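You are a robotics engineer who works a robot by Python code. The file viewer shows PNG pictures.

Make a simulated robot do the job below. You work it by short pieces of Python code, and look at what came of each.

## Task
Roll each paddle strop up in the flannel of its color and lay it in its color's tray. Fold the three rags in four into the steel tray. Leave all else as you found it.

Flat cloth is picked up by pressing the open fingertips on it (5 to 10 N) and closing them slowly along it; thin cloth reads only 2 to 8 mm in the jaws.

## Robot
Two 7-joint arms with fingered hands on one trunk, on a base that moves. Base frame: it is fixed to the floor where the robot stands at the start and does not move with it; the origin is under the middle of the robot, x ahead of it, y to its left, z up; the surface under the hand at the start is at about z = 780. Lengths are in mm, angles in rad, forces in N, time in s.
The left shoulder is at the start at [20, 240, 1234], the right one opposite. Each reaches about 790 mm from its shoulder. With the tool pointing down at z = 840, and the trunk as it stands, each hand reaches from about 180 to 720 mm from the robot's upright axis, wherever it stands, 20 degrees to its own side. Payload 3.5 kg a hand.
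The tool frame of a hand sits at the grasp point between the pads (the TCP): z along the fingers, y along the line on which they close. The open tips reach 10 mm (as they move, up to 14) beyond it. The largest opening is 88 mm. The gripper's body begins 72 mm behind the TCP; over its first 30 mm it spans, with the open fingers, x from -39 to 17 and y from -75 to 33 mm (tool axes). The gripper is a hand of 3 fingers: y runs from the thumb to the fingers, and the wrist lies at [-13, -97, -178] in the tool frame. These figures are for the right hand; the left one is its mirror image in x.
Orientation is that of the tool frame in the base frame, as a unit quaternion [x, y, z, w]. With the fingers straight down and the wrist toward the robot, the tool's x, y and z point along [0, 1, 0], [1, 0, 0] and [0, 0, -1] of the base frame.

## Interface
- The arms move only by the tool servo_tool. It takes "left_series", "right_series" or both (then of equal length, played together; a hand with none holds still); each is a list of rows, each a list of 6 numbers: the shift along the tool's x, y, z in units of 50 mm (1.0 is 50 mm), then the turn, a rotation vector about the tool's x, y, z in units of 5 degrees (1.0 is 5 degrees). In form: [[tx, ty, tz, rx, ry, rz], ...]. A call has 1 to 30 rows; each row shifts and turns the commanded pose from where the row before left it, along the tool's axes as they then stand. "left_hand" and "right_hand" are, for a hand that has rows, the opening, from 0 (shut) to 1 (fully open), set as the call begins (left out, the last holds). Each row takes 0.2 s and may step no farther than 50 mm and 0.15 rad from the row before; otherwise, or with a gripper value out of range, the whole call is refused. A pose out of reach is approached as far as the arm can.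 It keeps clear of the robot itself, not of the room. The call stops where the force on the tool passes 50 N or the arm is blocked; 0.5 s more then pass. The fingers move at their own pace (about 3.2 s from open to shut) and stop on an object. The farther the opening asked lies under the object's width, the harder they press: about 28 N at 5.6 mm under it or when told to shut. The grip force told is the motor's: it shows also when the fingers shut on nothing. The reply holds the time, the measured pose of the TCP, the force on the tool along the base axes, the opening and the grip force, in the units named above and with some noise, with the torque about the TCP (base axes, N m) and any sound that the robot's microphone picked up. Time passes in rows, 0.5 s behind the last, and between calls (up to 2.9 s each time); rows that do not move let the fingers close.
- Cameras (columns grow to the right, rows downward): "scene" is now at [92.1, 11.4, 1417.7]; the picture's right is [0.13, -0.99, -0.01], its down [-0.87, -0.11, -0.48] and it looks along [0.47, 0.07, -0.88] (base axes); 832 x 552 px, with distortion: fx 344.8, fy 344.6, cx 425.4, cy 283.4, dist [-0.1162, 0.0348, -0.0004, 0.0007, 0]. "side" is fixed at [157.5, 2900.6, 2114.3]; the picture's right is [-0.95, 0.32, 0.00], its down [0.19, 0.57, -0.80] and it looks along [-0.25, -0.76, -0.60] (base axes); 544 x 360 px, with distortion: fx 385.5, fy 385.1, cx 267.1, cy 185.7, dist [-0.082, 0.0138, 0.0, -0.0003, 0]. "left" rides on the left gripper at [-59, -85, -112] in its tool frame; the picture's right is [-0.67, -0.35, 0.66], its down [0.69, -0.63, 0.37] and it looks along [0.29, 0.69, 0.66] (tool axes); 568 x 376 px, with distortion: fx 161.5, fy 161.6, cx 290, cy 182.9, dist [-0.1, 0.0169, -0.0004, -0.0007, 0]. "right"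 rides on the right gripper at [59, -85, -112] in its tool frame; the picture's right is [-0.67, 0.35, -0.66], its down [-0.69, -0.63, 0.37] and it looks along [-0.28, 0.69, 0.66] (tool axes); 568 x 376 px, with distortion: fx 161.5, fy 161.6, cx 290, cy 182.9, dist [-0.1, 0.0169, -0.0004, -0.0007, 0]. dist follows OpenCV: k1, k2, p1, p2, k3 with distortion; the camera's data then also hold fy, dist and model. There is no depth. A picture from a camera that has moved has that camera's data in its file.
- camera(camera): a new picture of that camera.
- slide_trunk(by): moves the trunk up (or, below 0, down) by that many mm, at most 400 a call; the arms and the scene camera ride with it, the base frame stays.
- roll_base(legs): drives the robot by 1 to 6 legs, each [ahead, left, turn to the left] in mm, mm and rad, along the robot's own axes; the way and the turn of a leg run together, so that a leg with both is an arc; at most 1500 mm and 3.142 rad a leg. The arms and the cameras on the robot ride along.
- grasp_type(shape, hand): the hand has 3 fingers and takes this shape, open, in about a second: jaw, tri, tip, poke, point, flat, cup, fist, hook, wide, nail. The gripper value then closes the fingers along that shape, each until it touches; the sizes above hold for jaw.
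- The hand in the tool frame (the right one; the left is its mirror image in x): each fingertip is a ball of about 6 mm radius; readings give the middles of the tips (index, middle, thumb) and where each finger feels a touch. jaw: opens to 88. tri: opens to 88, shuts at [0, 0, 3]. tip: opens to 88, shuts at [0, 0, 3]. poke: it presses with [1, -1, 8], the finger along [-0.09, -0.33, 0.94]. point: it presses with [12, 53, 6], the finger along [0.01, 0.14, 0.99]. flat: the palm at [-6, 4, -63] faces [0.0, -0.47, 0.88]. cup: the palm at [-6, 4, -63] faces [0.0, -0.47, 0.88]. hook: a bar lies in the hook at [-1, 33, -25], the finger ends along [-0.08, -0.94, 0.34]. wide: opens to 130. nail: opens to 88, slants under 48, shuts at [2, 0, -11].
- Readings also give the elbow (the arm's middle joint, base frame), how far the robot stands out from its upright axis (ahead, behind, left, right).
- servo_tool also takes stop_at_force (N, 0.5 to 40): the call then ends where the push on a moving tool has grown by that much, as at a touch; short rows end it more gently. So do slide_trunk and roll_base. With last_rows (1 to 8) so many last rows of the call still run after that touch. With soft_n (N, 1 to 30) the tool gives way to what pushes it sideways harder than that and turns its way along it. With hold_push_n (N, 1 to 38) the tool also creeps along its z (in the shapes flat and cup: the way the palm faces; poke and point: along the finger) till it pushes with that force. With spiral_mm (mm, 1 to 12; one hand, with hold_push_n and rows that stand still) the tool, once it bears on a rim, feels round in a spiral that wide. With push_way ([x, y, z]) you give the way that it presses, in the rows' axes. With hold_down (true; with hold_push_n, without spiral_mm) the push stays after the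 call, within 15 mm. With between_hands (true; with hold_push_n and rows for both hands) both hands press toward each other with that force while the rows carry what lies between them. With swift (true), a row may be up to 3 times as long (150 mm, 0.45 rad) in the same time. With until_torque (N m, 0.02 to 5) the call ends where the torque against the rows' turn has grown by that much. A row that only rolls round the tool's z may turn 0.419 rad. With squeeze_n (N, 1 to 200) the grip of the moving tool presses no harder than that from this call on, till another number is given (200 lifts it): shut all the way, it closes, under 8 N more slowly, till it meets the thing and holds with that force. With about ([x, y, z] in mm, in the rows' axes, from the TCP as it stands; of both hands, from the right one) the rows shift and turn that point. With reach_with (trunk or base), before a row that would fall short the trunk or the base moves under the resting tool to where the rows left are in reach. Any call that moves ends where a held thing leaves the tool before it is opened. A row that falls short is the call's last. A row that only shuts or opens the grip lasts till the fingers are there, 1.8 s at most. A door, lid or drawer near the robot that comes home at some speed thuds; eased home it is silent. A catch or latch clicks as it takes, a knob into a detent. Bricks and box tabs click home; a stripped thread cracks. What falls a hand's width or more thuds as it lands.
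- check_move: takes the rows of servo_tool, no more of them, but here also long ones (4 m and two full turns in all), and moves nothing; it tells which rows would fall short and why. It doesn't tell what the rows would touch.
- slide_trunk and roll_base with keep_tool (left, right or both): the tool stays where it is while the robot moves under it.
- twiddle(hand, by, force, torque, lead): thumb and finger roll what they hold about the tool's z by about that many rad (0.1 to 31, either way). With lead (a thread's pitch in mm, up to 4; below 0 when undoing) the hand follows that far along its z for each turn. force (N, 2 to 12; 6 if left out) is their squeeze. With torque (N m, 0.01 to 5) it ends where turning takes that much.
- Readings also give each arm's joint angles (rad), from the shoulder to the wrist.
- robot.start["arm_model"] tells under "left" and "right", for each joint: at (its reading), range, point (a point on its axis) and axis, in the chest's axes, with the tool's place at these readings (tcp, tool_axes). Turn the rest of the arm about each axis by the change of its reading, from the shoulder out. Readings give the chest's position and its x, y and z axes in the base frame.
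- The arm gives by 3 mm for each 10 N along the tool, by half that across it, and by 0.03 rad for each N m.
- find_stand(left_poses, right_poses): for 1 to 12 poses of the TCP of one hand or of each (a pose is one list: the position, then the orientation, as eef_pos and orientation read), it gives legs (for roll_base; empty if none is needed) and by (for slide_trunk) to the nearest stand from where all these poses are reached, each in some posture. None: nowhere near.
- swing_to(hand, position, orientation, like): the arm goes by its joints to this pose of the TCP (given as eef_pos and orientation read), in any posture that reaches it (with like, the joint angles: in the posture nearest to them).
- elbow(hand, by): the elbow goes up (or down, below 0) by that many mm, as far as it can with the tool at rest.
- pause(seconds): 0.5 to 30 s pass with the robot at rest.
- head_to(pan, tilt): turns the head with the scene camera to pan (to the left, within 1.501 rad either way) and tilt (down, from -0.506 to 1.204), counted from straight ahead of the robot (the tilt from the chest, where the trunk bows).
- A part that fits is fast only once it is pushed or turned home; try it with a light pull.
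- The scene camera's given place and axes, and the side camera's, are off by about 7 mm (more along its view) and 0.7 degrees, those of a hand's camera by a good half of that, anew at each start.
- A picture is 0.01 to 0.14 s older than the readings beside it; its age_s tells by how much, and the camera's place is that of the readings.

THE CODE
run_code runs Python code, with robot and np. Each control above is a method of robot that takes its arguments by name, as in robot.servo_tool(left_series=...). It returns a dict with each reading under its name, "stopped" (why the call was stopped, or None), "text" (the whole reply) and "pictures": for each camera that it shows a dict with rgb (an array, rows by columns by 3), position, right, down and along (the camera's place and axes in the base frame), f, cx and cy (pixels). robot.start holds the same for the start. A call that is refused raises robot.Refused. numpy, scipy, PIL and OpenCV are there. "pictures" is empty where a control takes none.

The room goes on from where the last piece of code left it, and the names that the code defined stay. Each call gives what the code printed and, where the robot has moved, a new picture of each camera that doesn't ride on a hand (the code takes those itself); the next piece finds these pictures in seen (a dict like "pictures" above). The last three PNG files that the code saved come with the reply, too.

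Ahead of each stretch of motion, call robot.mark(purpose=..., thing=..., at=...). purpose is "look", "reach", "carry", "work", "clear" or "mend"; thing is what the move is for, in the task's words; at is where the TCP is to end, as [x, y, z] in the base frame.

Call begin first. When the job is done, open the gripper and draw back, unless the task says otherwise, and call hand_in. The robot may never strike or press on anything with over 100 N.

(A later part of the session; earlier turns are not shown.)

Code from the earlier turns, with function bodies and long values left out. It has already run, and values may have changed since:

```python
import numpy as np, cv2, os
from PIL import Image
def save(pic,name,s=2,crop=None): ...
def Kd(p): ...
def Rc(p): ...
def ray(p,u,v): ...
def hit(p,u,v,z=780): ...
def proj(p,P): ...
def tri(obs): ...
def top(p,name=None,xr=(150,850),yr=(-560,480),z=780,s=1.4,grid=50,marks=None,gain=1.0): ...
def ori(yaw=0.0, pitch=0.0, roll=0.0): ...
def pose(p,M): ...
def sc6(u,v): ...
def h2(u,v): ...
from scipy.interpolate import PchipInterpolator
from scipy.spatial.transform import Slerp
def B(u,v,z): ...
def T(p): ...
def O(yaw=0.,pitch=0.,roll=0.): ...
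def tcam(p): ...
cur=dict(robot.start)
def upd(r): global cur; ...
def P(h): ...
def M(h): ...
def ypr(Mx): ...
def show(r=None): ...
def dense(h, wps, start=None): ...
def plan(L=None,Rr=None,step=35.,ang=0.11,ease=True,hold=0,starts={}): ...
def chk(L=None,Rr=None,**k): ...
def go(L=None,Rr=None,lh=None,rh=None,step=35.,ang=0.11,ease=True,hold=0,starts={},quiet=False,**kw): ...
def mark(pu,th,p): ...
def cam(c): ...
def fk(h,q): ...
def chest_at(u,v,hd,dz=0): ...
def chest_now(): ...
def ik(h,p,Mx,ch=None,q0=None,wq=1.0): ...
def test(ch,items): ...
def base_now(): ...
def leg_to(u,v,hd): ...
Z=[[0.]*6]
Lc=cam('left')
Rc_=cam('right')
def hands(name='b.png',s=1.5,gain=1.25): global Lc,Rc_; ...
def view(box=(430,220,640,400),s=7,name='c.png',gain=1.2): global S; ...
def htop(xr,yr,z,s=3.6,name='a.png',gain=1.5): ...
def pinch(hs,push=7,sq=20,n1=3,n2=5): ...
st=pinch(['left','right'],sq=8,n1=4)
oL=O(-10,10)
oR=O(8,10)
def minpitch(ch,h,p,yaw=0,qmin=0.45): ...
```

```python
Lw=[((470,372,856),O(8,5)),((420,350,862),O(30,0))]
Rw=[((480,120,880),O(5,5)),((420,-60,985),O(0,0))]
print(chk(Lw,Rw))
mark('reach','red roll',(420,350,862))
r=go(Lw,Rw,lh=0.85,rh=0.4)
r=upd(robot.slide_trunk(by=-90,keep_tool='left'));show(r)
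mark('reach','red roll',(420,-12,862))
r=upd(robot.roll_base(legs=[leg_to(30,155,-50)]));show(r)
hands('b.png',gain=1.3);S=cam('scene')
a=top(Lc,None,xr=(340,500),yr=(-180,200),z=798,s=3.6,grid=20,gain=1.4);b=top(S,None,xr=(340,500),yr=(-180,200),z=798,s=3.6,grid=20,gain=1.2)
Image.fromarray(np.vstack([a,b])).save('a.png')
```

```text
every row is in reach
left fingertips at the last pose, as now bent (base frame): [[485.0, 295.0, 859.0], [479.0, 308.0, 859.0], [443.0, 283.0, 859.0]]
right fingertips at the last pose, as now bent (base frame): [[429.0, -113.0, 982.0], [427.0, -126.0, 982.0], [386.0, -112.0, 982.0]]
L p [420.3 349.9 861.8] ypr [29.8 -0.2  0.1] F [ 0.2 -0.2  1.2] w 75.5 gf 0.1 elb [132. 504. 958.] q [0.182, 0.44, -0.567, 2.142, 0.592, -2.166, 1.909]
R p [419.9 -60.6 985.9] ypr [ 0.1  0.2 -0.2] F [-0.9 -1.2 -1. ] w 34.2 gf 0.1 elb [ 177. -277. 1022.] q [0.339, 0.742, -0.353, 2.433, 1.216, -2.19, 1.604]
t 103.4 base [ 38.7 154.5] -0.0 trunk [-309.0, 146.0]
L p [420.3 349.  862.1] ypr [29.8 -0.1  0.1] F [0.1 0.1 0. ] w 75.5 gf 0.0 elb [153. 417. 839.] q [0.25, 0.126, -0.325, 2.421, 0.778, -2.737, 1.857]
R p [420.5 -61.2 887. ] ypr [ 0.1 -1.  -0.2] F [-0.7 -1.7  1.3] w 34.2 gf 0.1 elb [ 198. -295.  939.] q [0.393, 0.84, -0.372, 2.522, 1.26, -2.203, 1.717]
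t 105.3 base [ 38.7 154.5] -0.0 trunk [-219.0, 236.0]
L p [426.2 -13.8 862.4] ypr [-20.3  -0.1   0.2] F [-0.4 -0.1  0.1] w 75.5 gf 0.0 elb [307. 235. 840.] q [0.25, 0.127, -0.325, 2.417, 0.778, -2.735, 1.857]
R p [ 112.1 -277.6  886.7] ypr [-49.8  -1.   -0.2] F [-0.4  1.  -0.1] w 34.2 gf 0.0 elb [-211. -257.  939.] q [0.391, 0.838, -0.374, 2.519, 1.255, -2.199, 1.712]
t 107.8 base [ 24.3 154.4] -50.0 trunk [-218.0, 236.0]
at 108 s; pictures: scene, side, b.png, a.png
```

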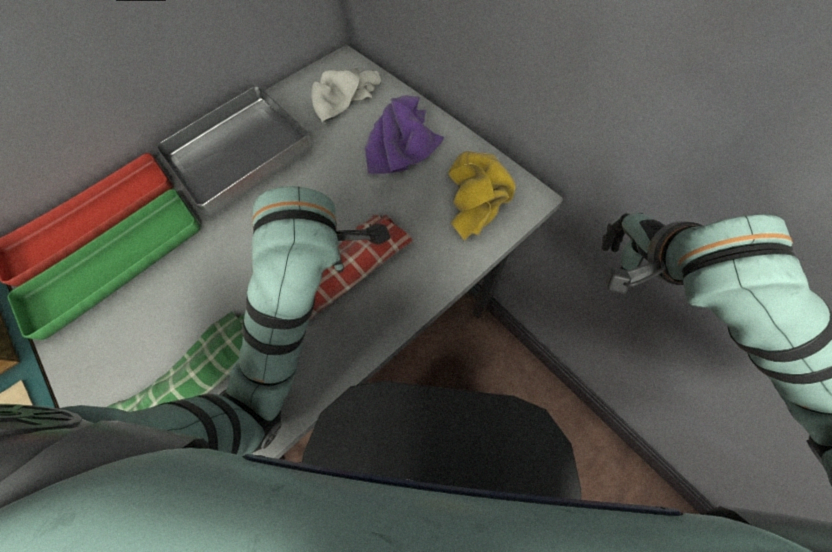

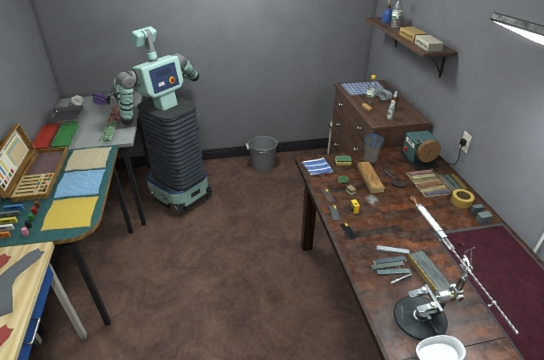

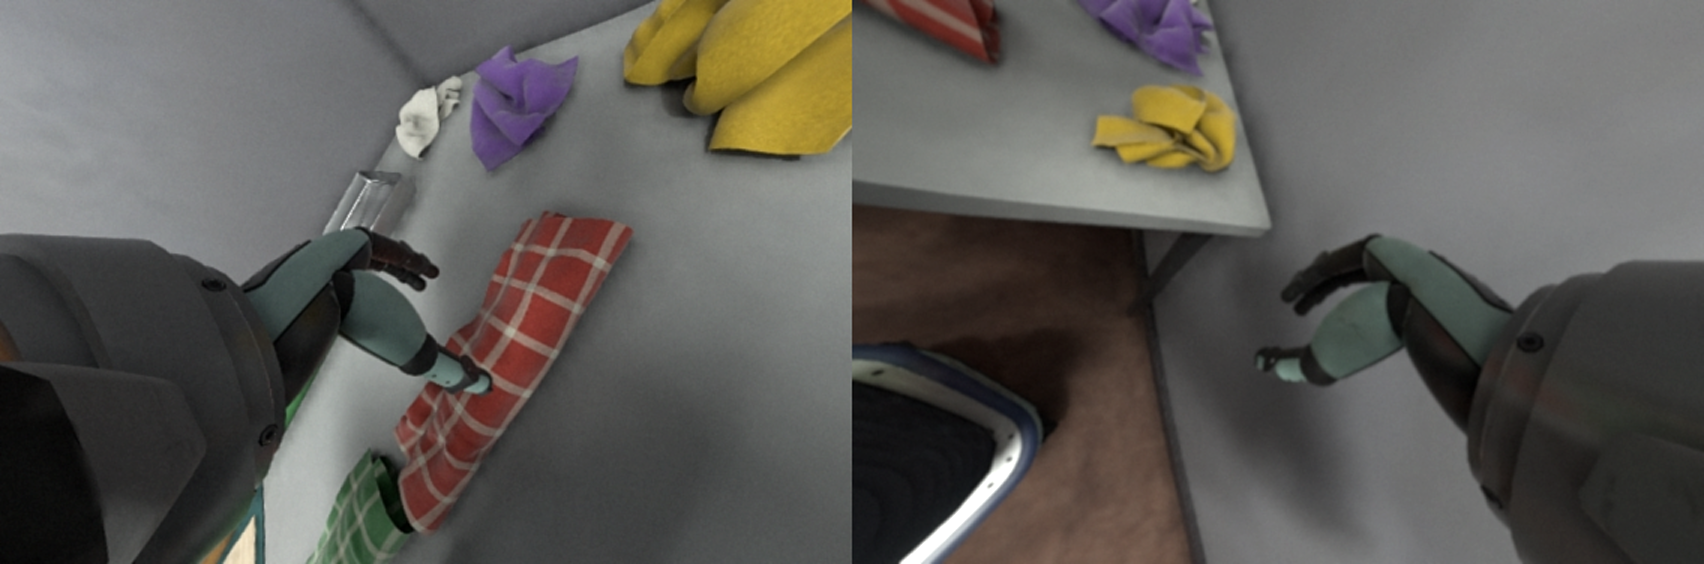

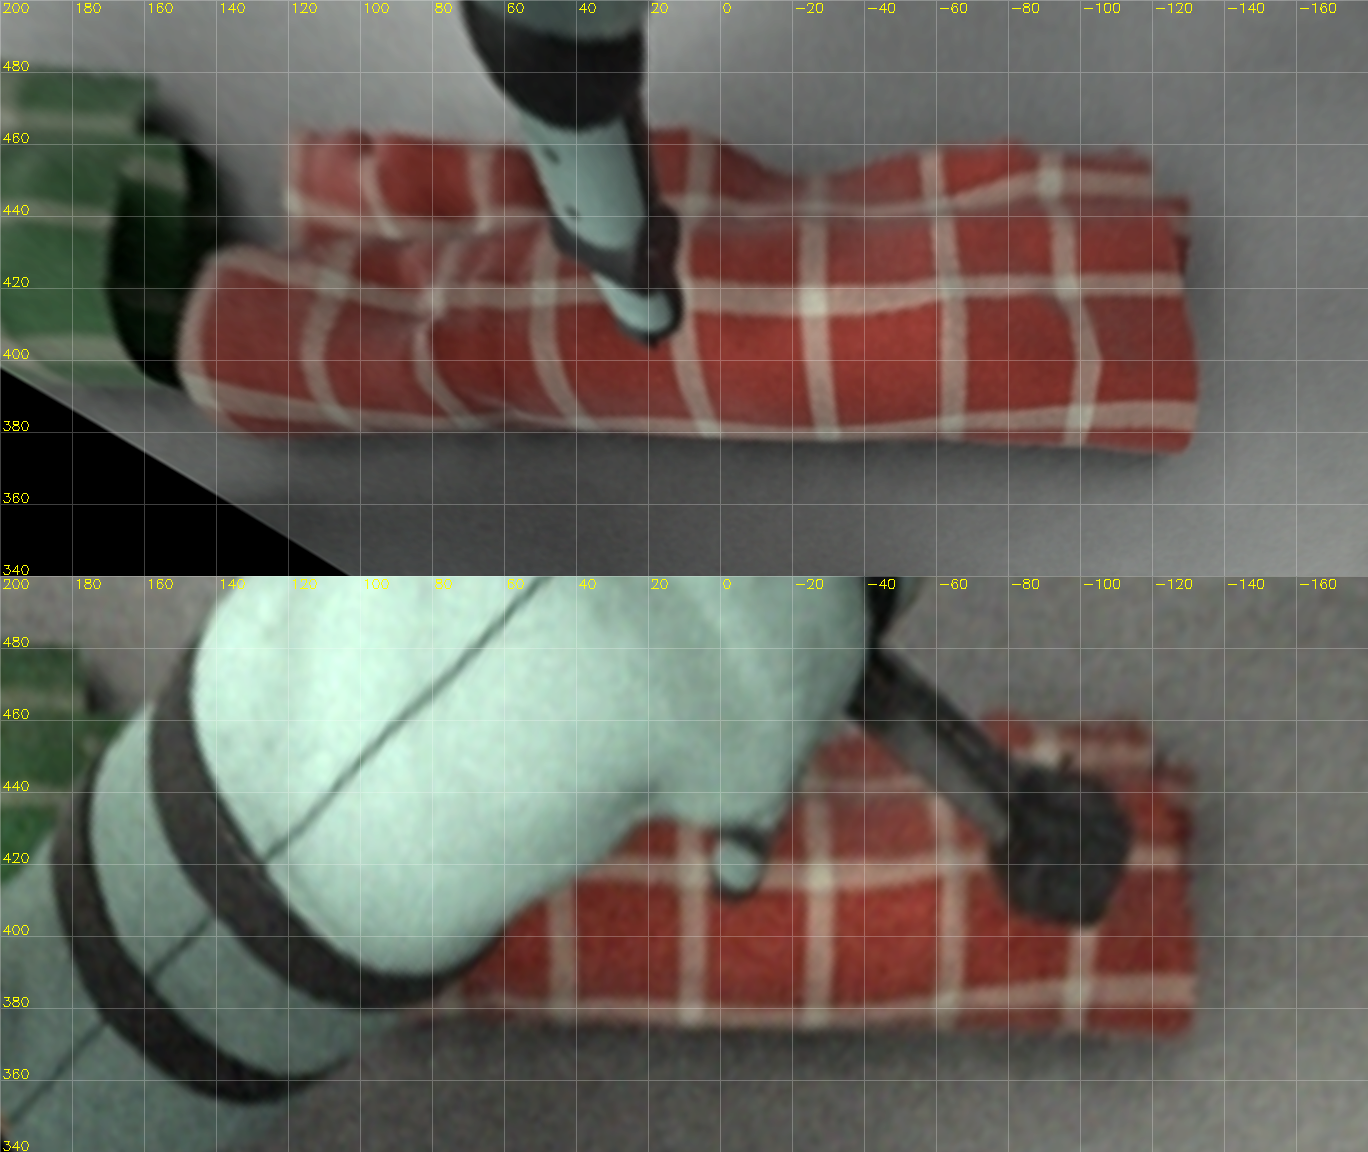

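```python
S_r,L_r,R_r=S,Lc,Rc_
mark('reach','red roll',P('left'))
r=upd(robot.elbow(hand='left',by=110));show(r);print(r['text'][:300])
print(chk([((412,-2,825),O(-1,2)),((410,0,793),None),((410,0,850),None),((650,200,860),None),((870,305,835),O(0,8)),((897,305,803),None)]))
```

```text
L p [426.6 -13.  862.2] ypr [-20.3  -0.1   0.1] F [-0.5  0.5  0.6] w 75.5 gf 0.2 elb [331. 243. 845.] q [0.278, 0.213, -0.363, 2.421, 0.958, -2.852, 2.063]
R p [ 113.1 -277.2  887. ] ypr [-49.8  -1.   -0.2] F [-0.8  0.5 -0.1] w 34.2 gf 0.0 elb [-211. -257.  940.] q [0.391, 0.84, -0.374, 2.519, 1.255, -2.199, 1.714]
t 108.5 base [ 24.3 154.3] -49.9 trunk [-218.0, 236.0]
t: 108.5
left_eef_pos: [421.1, -69.3, 862.2]
left_orientation: [0.857, 0.516, 0.0, -0.001]
left_ft_force: [-0.4, 0.6, 0.6]
left_moment: [-0.24, -0.08, 0.1]
left_grip_width: 75.5
left_grip_force: 0.2
left_shape: jaw
left_fingertips: [[-4.4, 43.1, 4.4], [8.9, 43.6, 3.0], [-0.1, -44.4, 3.1]]
left_joint
every row is in reach
left fingertips at the last pose, as now bent (base frame): [[972.0, 173.0, 805.0], [974.0, 187.0, 806.0], [888.0, 190.0, 794.0]]
at 109 s; pictures: scene, side
```

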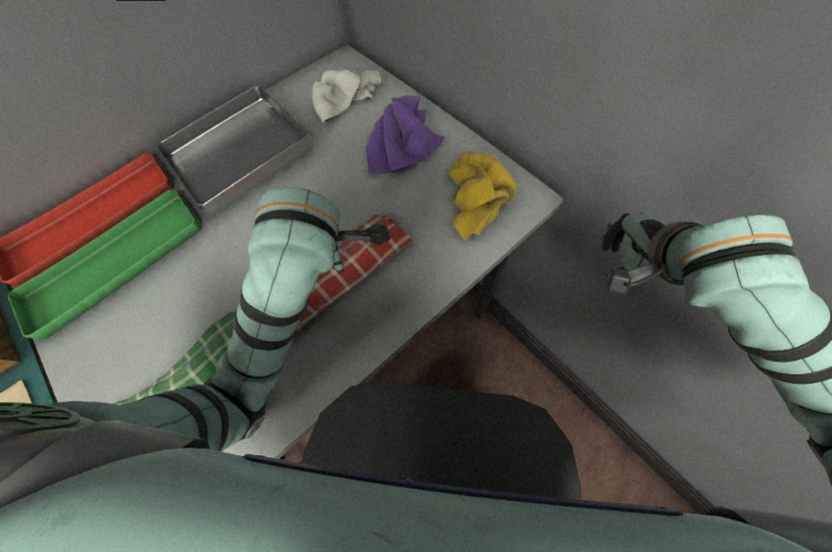

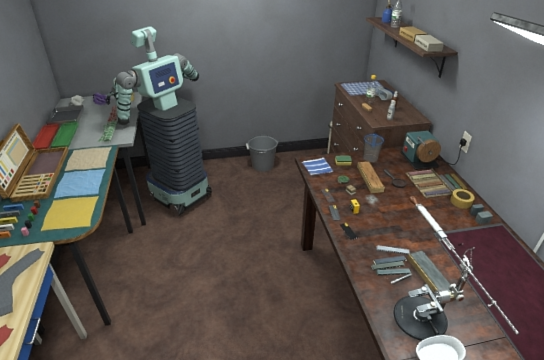

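```python
def sim(h,wps,n=14,ch=None,start=None,q=None,pr=True):
    ps,Rs=dense(h,wps,start);q=np.array(cur[h+'_joint angles'] if q is None else q)
    k=np.arange(len(ps));out=[]
    for s in np.linspace(0,len(ps)-1,n*3+1):
        e,q,pts=ik(h,PchipInterpolator(k,ps,axis=0)(s),Slerp(k,Rs)(s).as_matrix(),ch,q0=q,wq=3)
        out.append((PchipInterpolator(k,ps,axis=0)(s).round(),round(e,1),pts[3].round(),pts[5].round(),np.round(q,2).tolist()))
    if pr:
        for o in out[::3]: print(*o)
    return out
sim('left',[((412,-2,825),O(-1,2)),((410,0,793),None),((420,0,835),None),((600,60,850),O(-1,4)),((780,240,850),None),((870,305,835),O(0,8)),((897,305,803),None)]);
```

```text
[427. -13. 862.] 0.0 [331. 243. 845.] [ 340.   32. 1040.] [0.27, 0.22, -0.36, 2.42, 0.93, -2.81, 2.03]
[417.  -6. 843.] 0.0 [308. 248. 840.] [ 321.   25. 1019.] [0.22, 0.17, -0.43, 2.38, 0.76, -2.81, 2.16]
[412.  -2. 825.] 0.0 [288. 248. 836.] [309.  13. 999.] [0.18, 0.12, -0.47, 2.31, 0.62, -2.81, 2.28]
[411.  -1. 805.] 0.0 [302. 264. 838.] [308.  14. 979.] [0.17, 0.19, -0.52, 2.28, 0.61, -2.73, 2.32]
[410.   0. 793.] 0.0 [309. 272. 840.] [307.  15. 967.] [0.17, 0.23, -0.55, 2.26, 0.6, -2.68, 2.34]
[413.   0. 811.] 0.0 [298. 261. 838.] [310.  15. 986.] [0.17, 0.18, -0.5, 2.29, 0.61, -2.75, 2.3]
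[420.   0. 835.] 0.0 [284. 241. 836.] [ 317.   15. 1009.] [0.19, 0.09, -0.43, 2.33, 0.6, -2.81, 2.21]
[490.  19. 845.] 0.0 [338. 259. 847.] [ 384.   33. 1018.] [0.24, 0.26, -0.24, 2.32, 0.74, -2.71, 2.1]
[600.  60. 850.] 0.0 [418. 320. 891.] [ 491.   75. 1021.] [0.24, 0.61, -0.03, 2.17, 0.86, -2.32, 1.89]
[698. 149. 850.] 0.0 [438. 395. 941.] [ 589.  164. 1021.] [0.08, 0.85, 0.21, 1.97, 0.89, -1.84, 1.55]
[780. 240. 850.] 0.0 [445. 426. 974.] [ 671.  255. 1021.] [0.0, 0.97, 0.38, 1.66, 0.94, -1.48, 1.17]
[835. 284. 845.] 0.0 [461. 419. 987.] [ 720.  298. 1012.] [0.06, 1.02, 0.4, 1.39, 0.93, -1.25, 0.93]
[870. 305. 835.] 0.0 [475. 403. 993.] [749. 318. 998.] [0.14, 1.04, 0.37, 1.17, 0.9, -1.09, 0.78]
[889. 305. 822.] 0.0 [488. 383. 995.] [768. 318. 984.] [0.25, 1.04, 0.32, 1.01, 0.89, -1.0, 0.68]
[897. 305. 803.] 0.0 [495. 368. 993.] [776. 318. 966.] [0.31, 1.02, 0.28, 0.89, 0.87, -0.92, 0.6]
at 109 s; pictures: none, as the robot has not moved
```

```python
mark('reach','red roll',(410,0,793))
r=go([((412,-2,828),O(-1,2)),((410,0,793.5),None)],None,step=20)
r=upd(robot.servo_tool(left_series=Z,left_hand=0.,squeeze_n=20));show(r);print(cur['left_fingertips'],cur.get('left_touch'))
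mark('carry','red roll',(425,0,835))
r=go([((413,0,812),O(-1,2)),((432,3,838),None)],None,step=14)
hands('b.png',gain=1.3);view((230,170,450,350))
```

```text
L p [410.9   0.1 794.1] ypr [-0.8  1.9  0.2] F [ 0.1 -0.4  0.5] w 75.5 gf 0.2 elb [292. 269. 836.] q [0.141, 0.173, -0.515, 2.257, 0.496, -2.618, 2.217]
R p [ 112.7 -277.2  886.8] ypr [-49.8  -1.   -0.2] F [-2.7  0.7  0.5] w 34.2 gf 0.0 elb [-211. -257.  939.] q [0.391, 0.838, -0.374, 2.519, 1.255, -2.199, 1.712]
t 110.9 base [ 24.3 154.4] -49.9 trunk [-218.0, 236.0]
L p [410.9   0.1 793.8] ypr [-1.   1.9  0.2] F [ 0.1 -0.5  0.6] w 42.6 gf 19.5 elb [292. 270. 836.] q [0.141, 0.173, -0.515, 2.257, 0.496, -2.618, 2.218]
R p [ 112.6 -277.1  886.8] ypr [-49.8  -1.   -0.2] F [-2.7  0.7  0.4] w 34.2 gf 0.0 elb [-211. -257.  939.] q [0.391, 0.838, -0.374, 2.519, 1.255, -2.199, 1.714]
t 113.6 base [ 24.3 154.4] -49.9 trunk [-218.0, 236.0]
[[-6.1, 22.6, 4.1], [8.7, 22.8, 3.2], [1.1, -35.9, 2.2]] [None, None, [0.8, -29.2, 2.9]]
L p [432.1   3.  837.9] ypr [-0.8  2.2 -0.1] F [-0.  -0.6 -2.9] w 42.2 gf 19.7 elb [281. 240. 836.] q [0.188, 0.072, -0.375, 2.337, 0.529, -2.738, 2.087]
R p [ 112.6 -277.1  886.8] ypr [-49.8  -1.   -0.2] F [-2.7  0.8  0.6] w 34.2 gf 0.2 elb [-211. -257.  939.] q [0.391, 0.838, -0.374, 2.519, 1.255, -2.199, 1.714]
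t 115.1 base [ 24.3 154.4] -49.9 trunk [-218.0, 236.0]
at 115 s; pictures: scene, side, b.png, c.png
```

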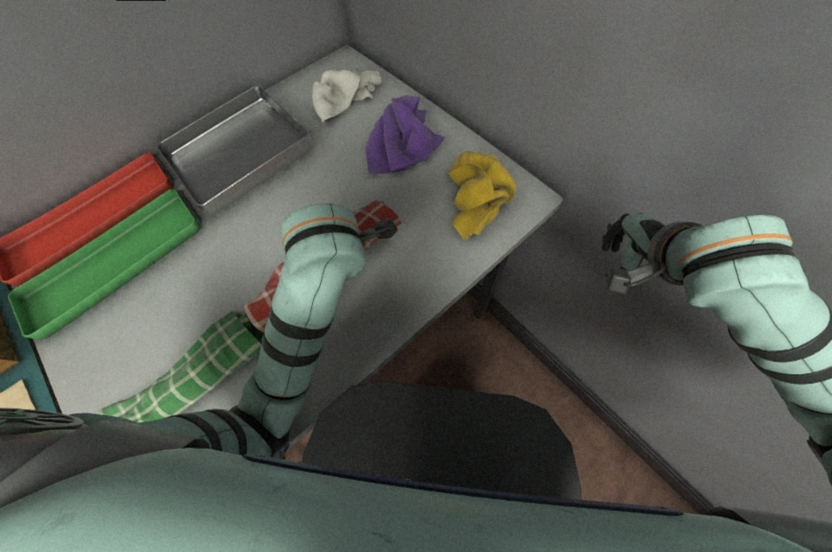

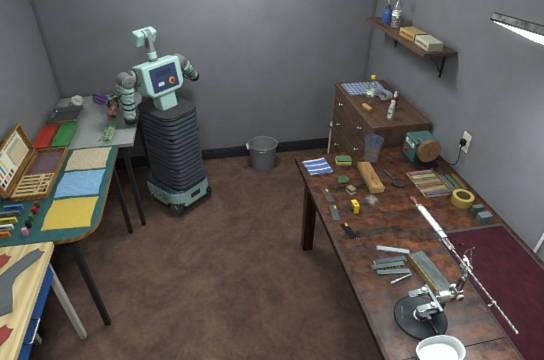

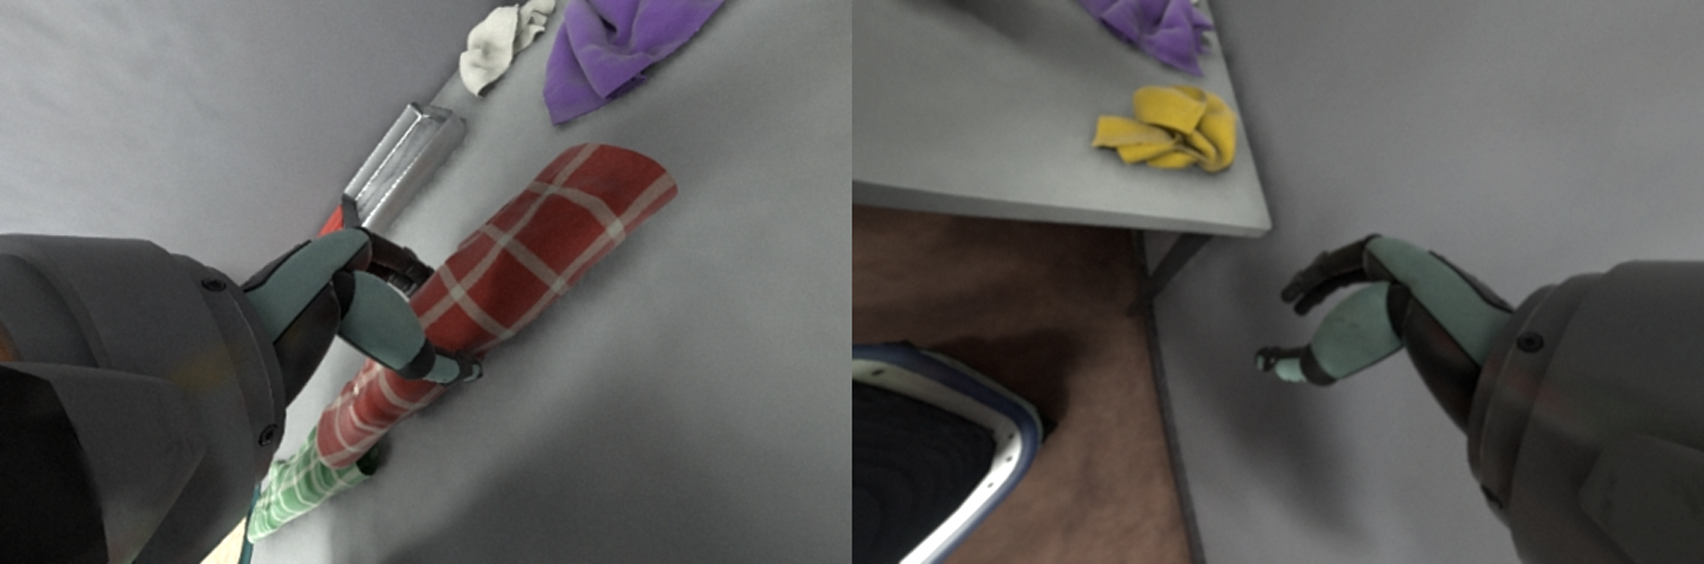

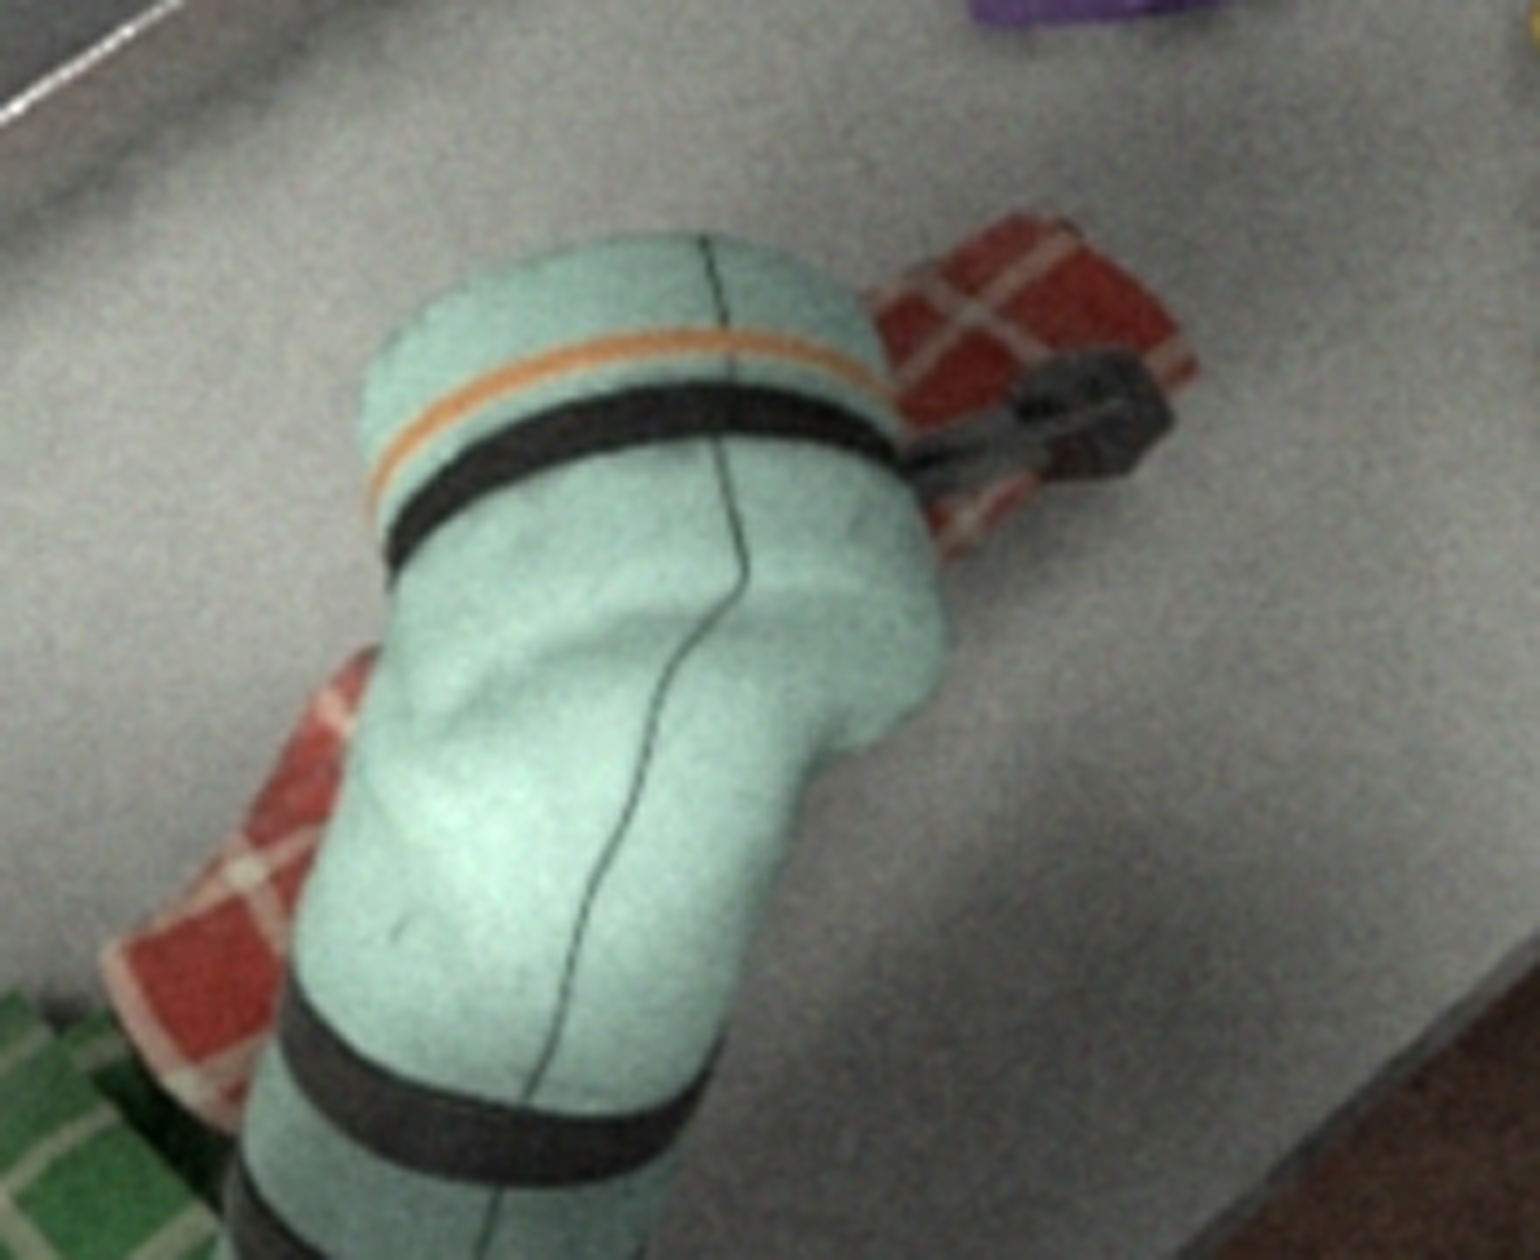

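```python
def px(u,v,s,x0=0,y0=0): return x0+(u+.5)/s-.5,y0+(v+.5)/s-.5
print(tri([(S,*px(1195,365,7,230,170)),(Lc,*px(677,187,1.5))]))
print(tri([(S,*px(105,965,7,230,170)),(Lc,*px(320,428,1.5))]))
print(tri([(S,*px(968,318,7,230,170)),(Lc,*px(550,190,1.5))]))
print(tri([(S,*px(243,872,7,230,170)),(Lc,*px(347,410,1.5))]))
save(np.clip(Lc['rgb']*1.4,0,255).astype(np.uint8),'b.png',5,(150,70,470,370))
sd=cam('side');save(sd,'a.png',12,(70,70,180,160))
```

```text
(array([ 398.1, -127.3,  829.4]), [0.08288803922680732, 0.08288803922684042])
(array([435.2, 148.9, 843.5]), [3.2154100785255846, 3.2154100785257613])
(array([432.1, -89.9, 851.2]), [0.5451689077579884, 0.5451689077579942])
(array([434.7, 114.7, 838.8]), [3.85319150604533, 3.853191506045317])
at 115 s; pictures: b.png, a.png
```

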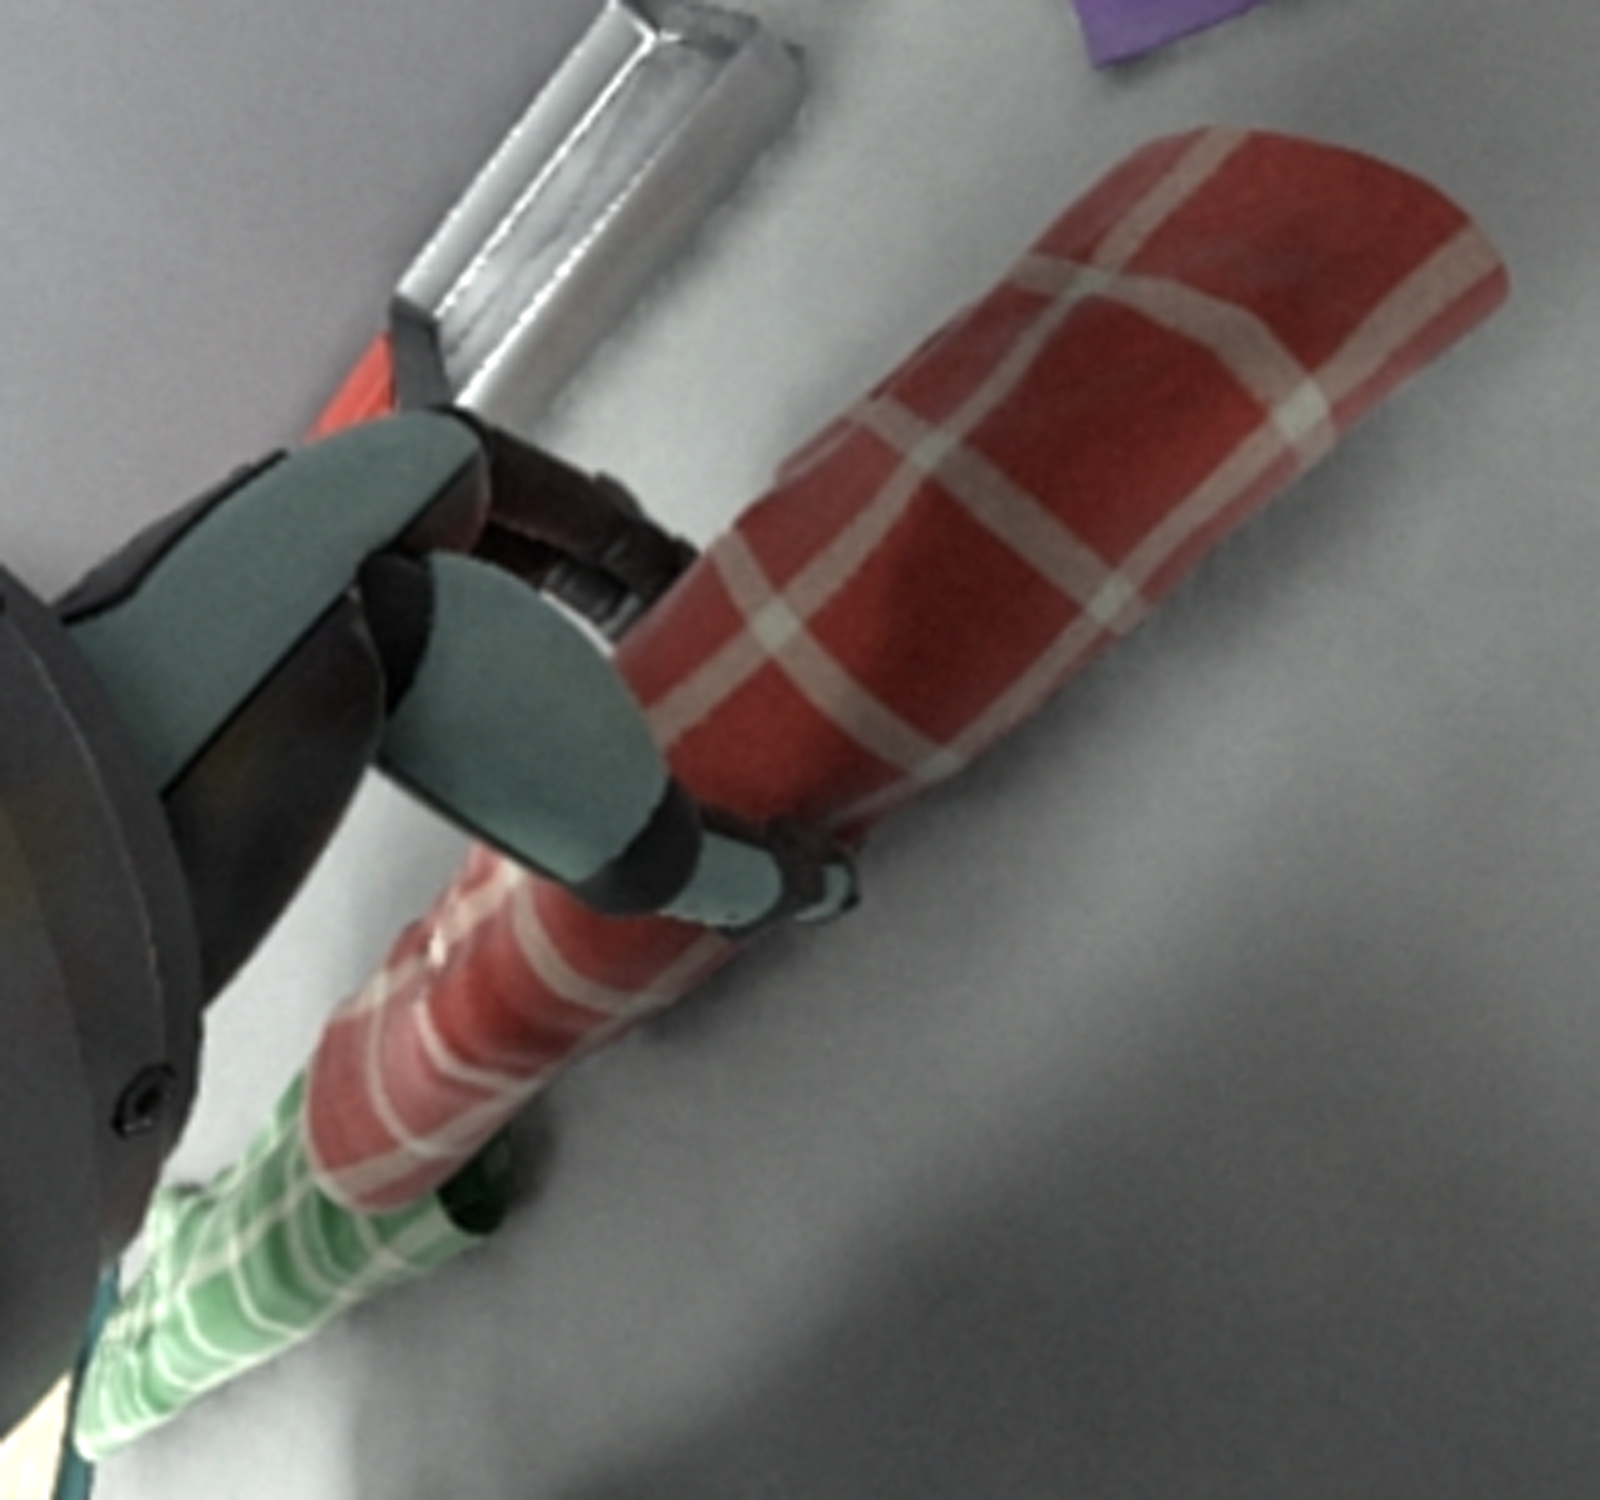

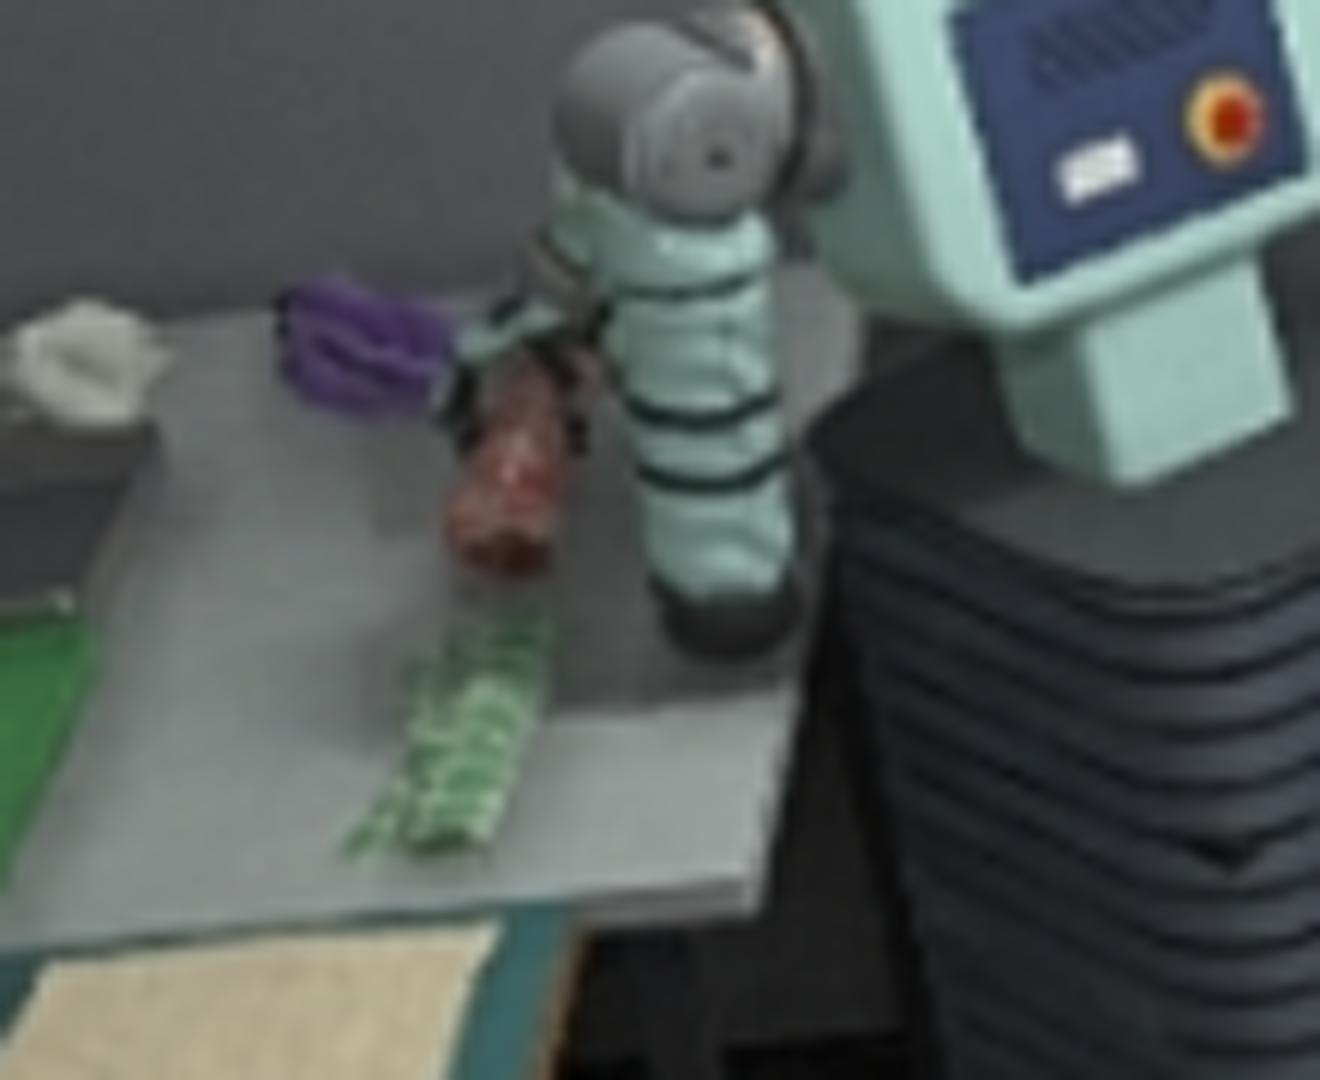

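```python
Lw=[((590,60,858),O(0,3)),((680,245,862),O(0,5)),((790,300,850),O(0,7)),((872,302,830),O(0,8))]
mark('carry','red roll',(872,302,830))
r=go(Lw,None,step=38)
hands('b.png',gain=1.3);S=cam('scene')
a=top(Lc,None,xr=(780,990),yr=(100,520),z=805,s=3.2,grid=20,gain=1.4);b=top(S,None,xr=(780,990),yr=(100,520),z=805,s=3.2,grid=20,gain=1.2)
Image.fromarray(np.vstack([a,b])).save('a.png')
sd=cam('side');save(sd,'c.png',12,(10,70,120,170))
```

```text
L p [872.6 300.6 827.9] ypr [-0.2  7.7  0.1] F [-1.  -0.5 -1.2] w 41.9 gf 19.7 elb [475. 394. 981.] q [0.18, 0.993, 0.41, 1.162, 0.862, -1.115, 0.74]
R p [ 113.8 -276.3  887.1] ypr [-49.8  -1.   -0.3] F [-2.3 -0.   0.8] w 34.2 gf 0.1 elb [-211. -257.  940.] q [0.389, 0.838, -0.374, 2.519, 1.251, -2.197, 1.71]
t 119.7 base [ 24.3 154.4] -49.9 trunk [-218.0, 236.0]
at 120 s; pictures: scene, side, b.png, a.png, c.png
```

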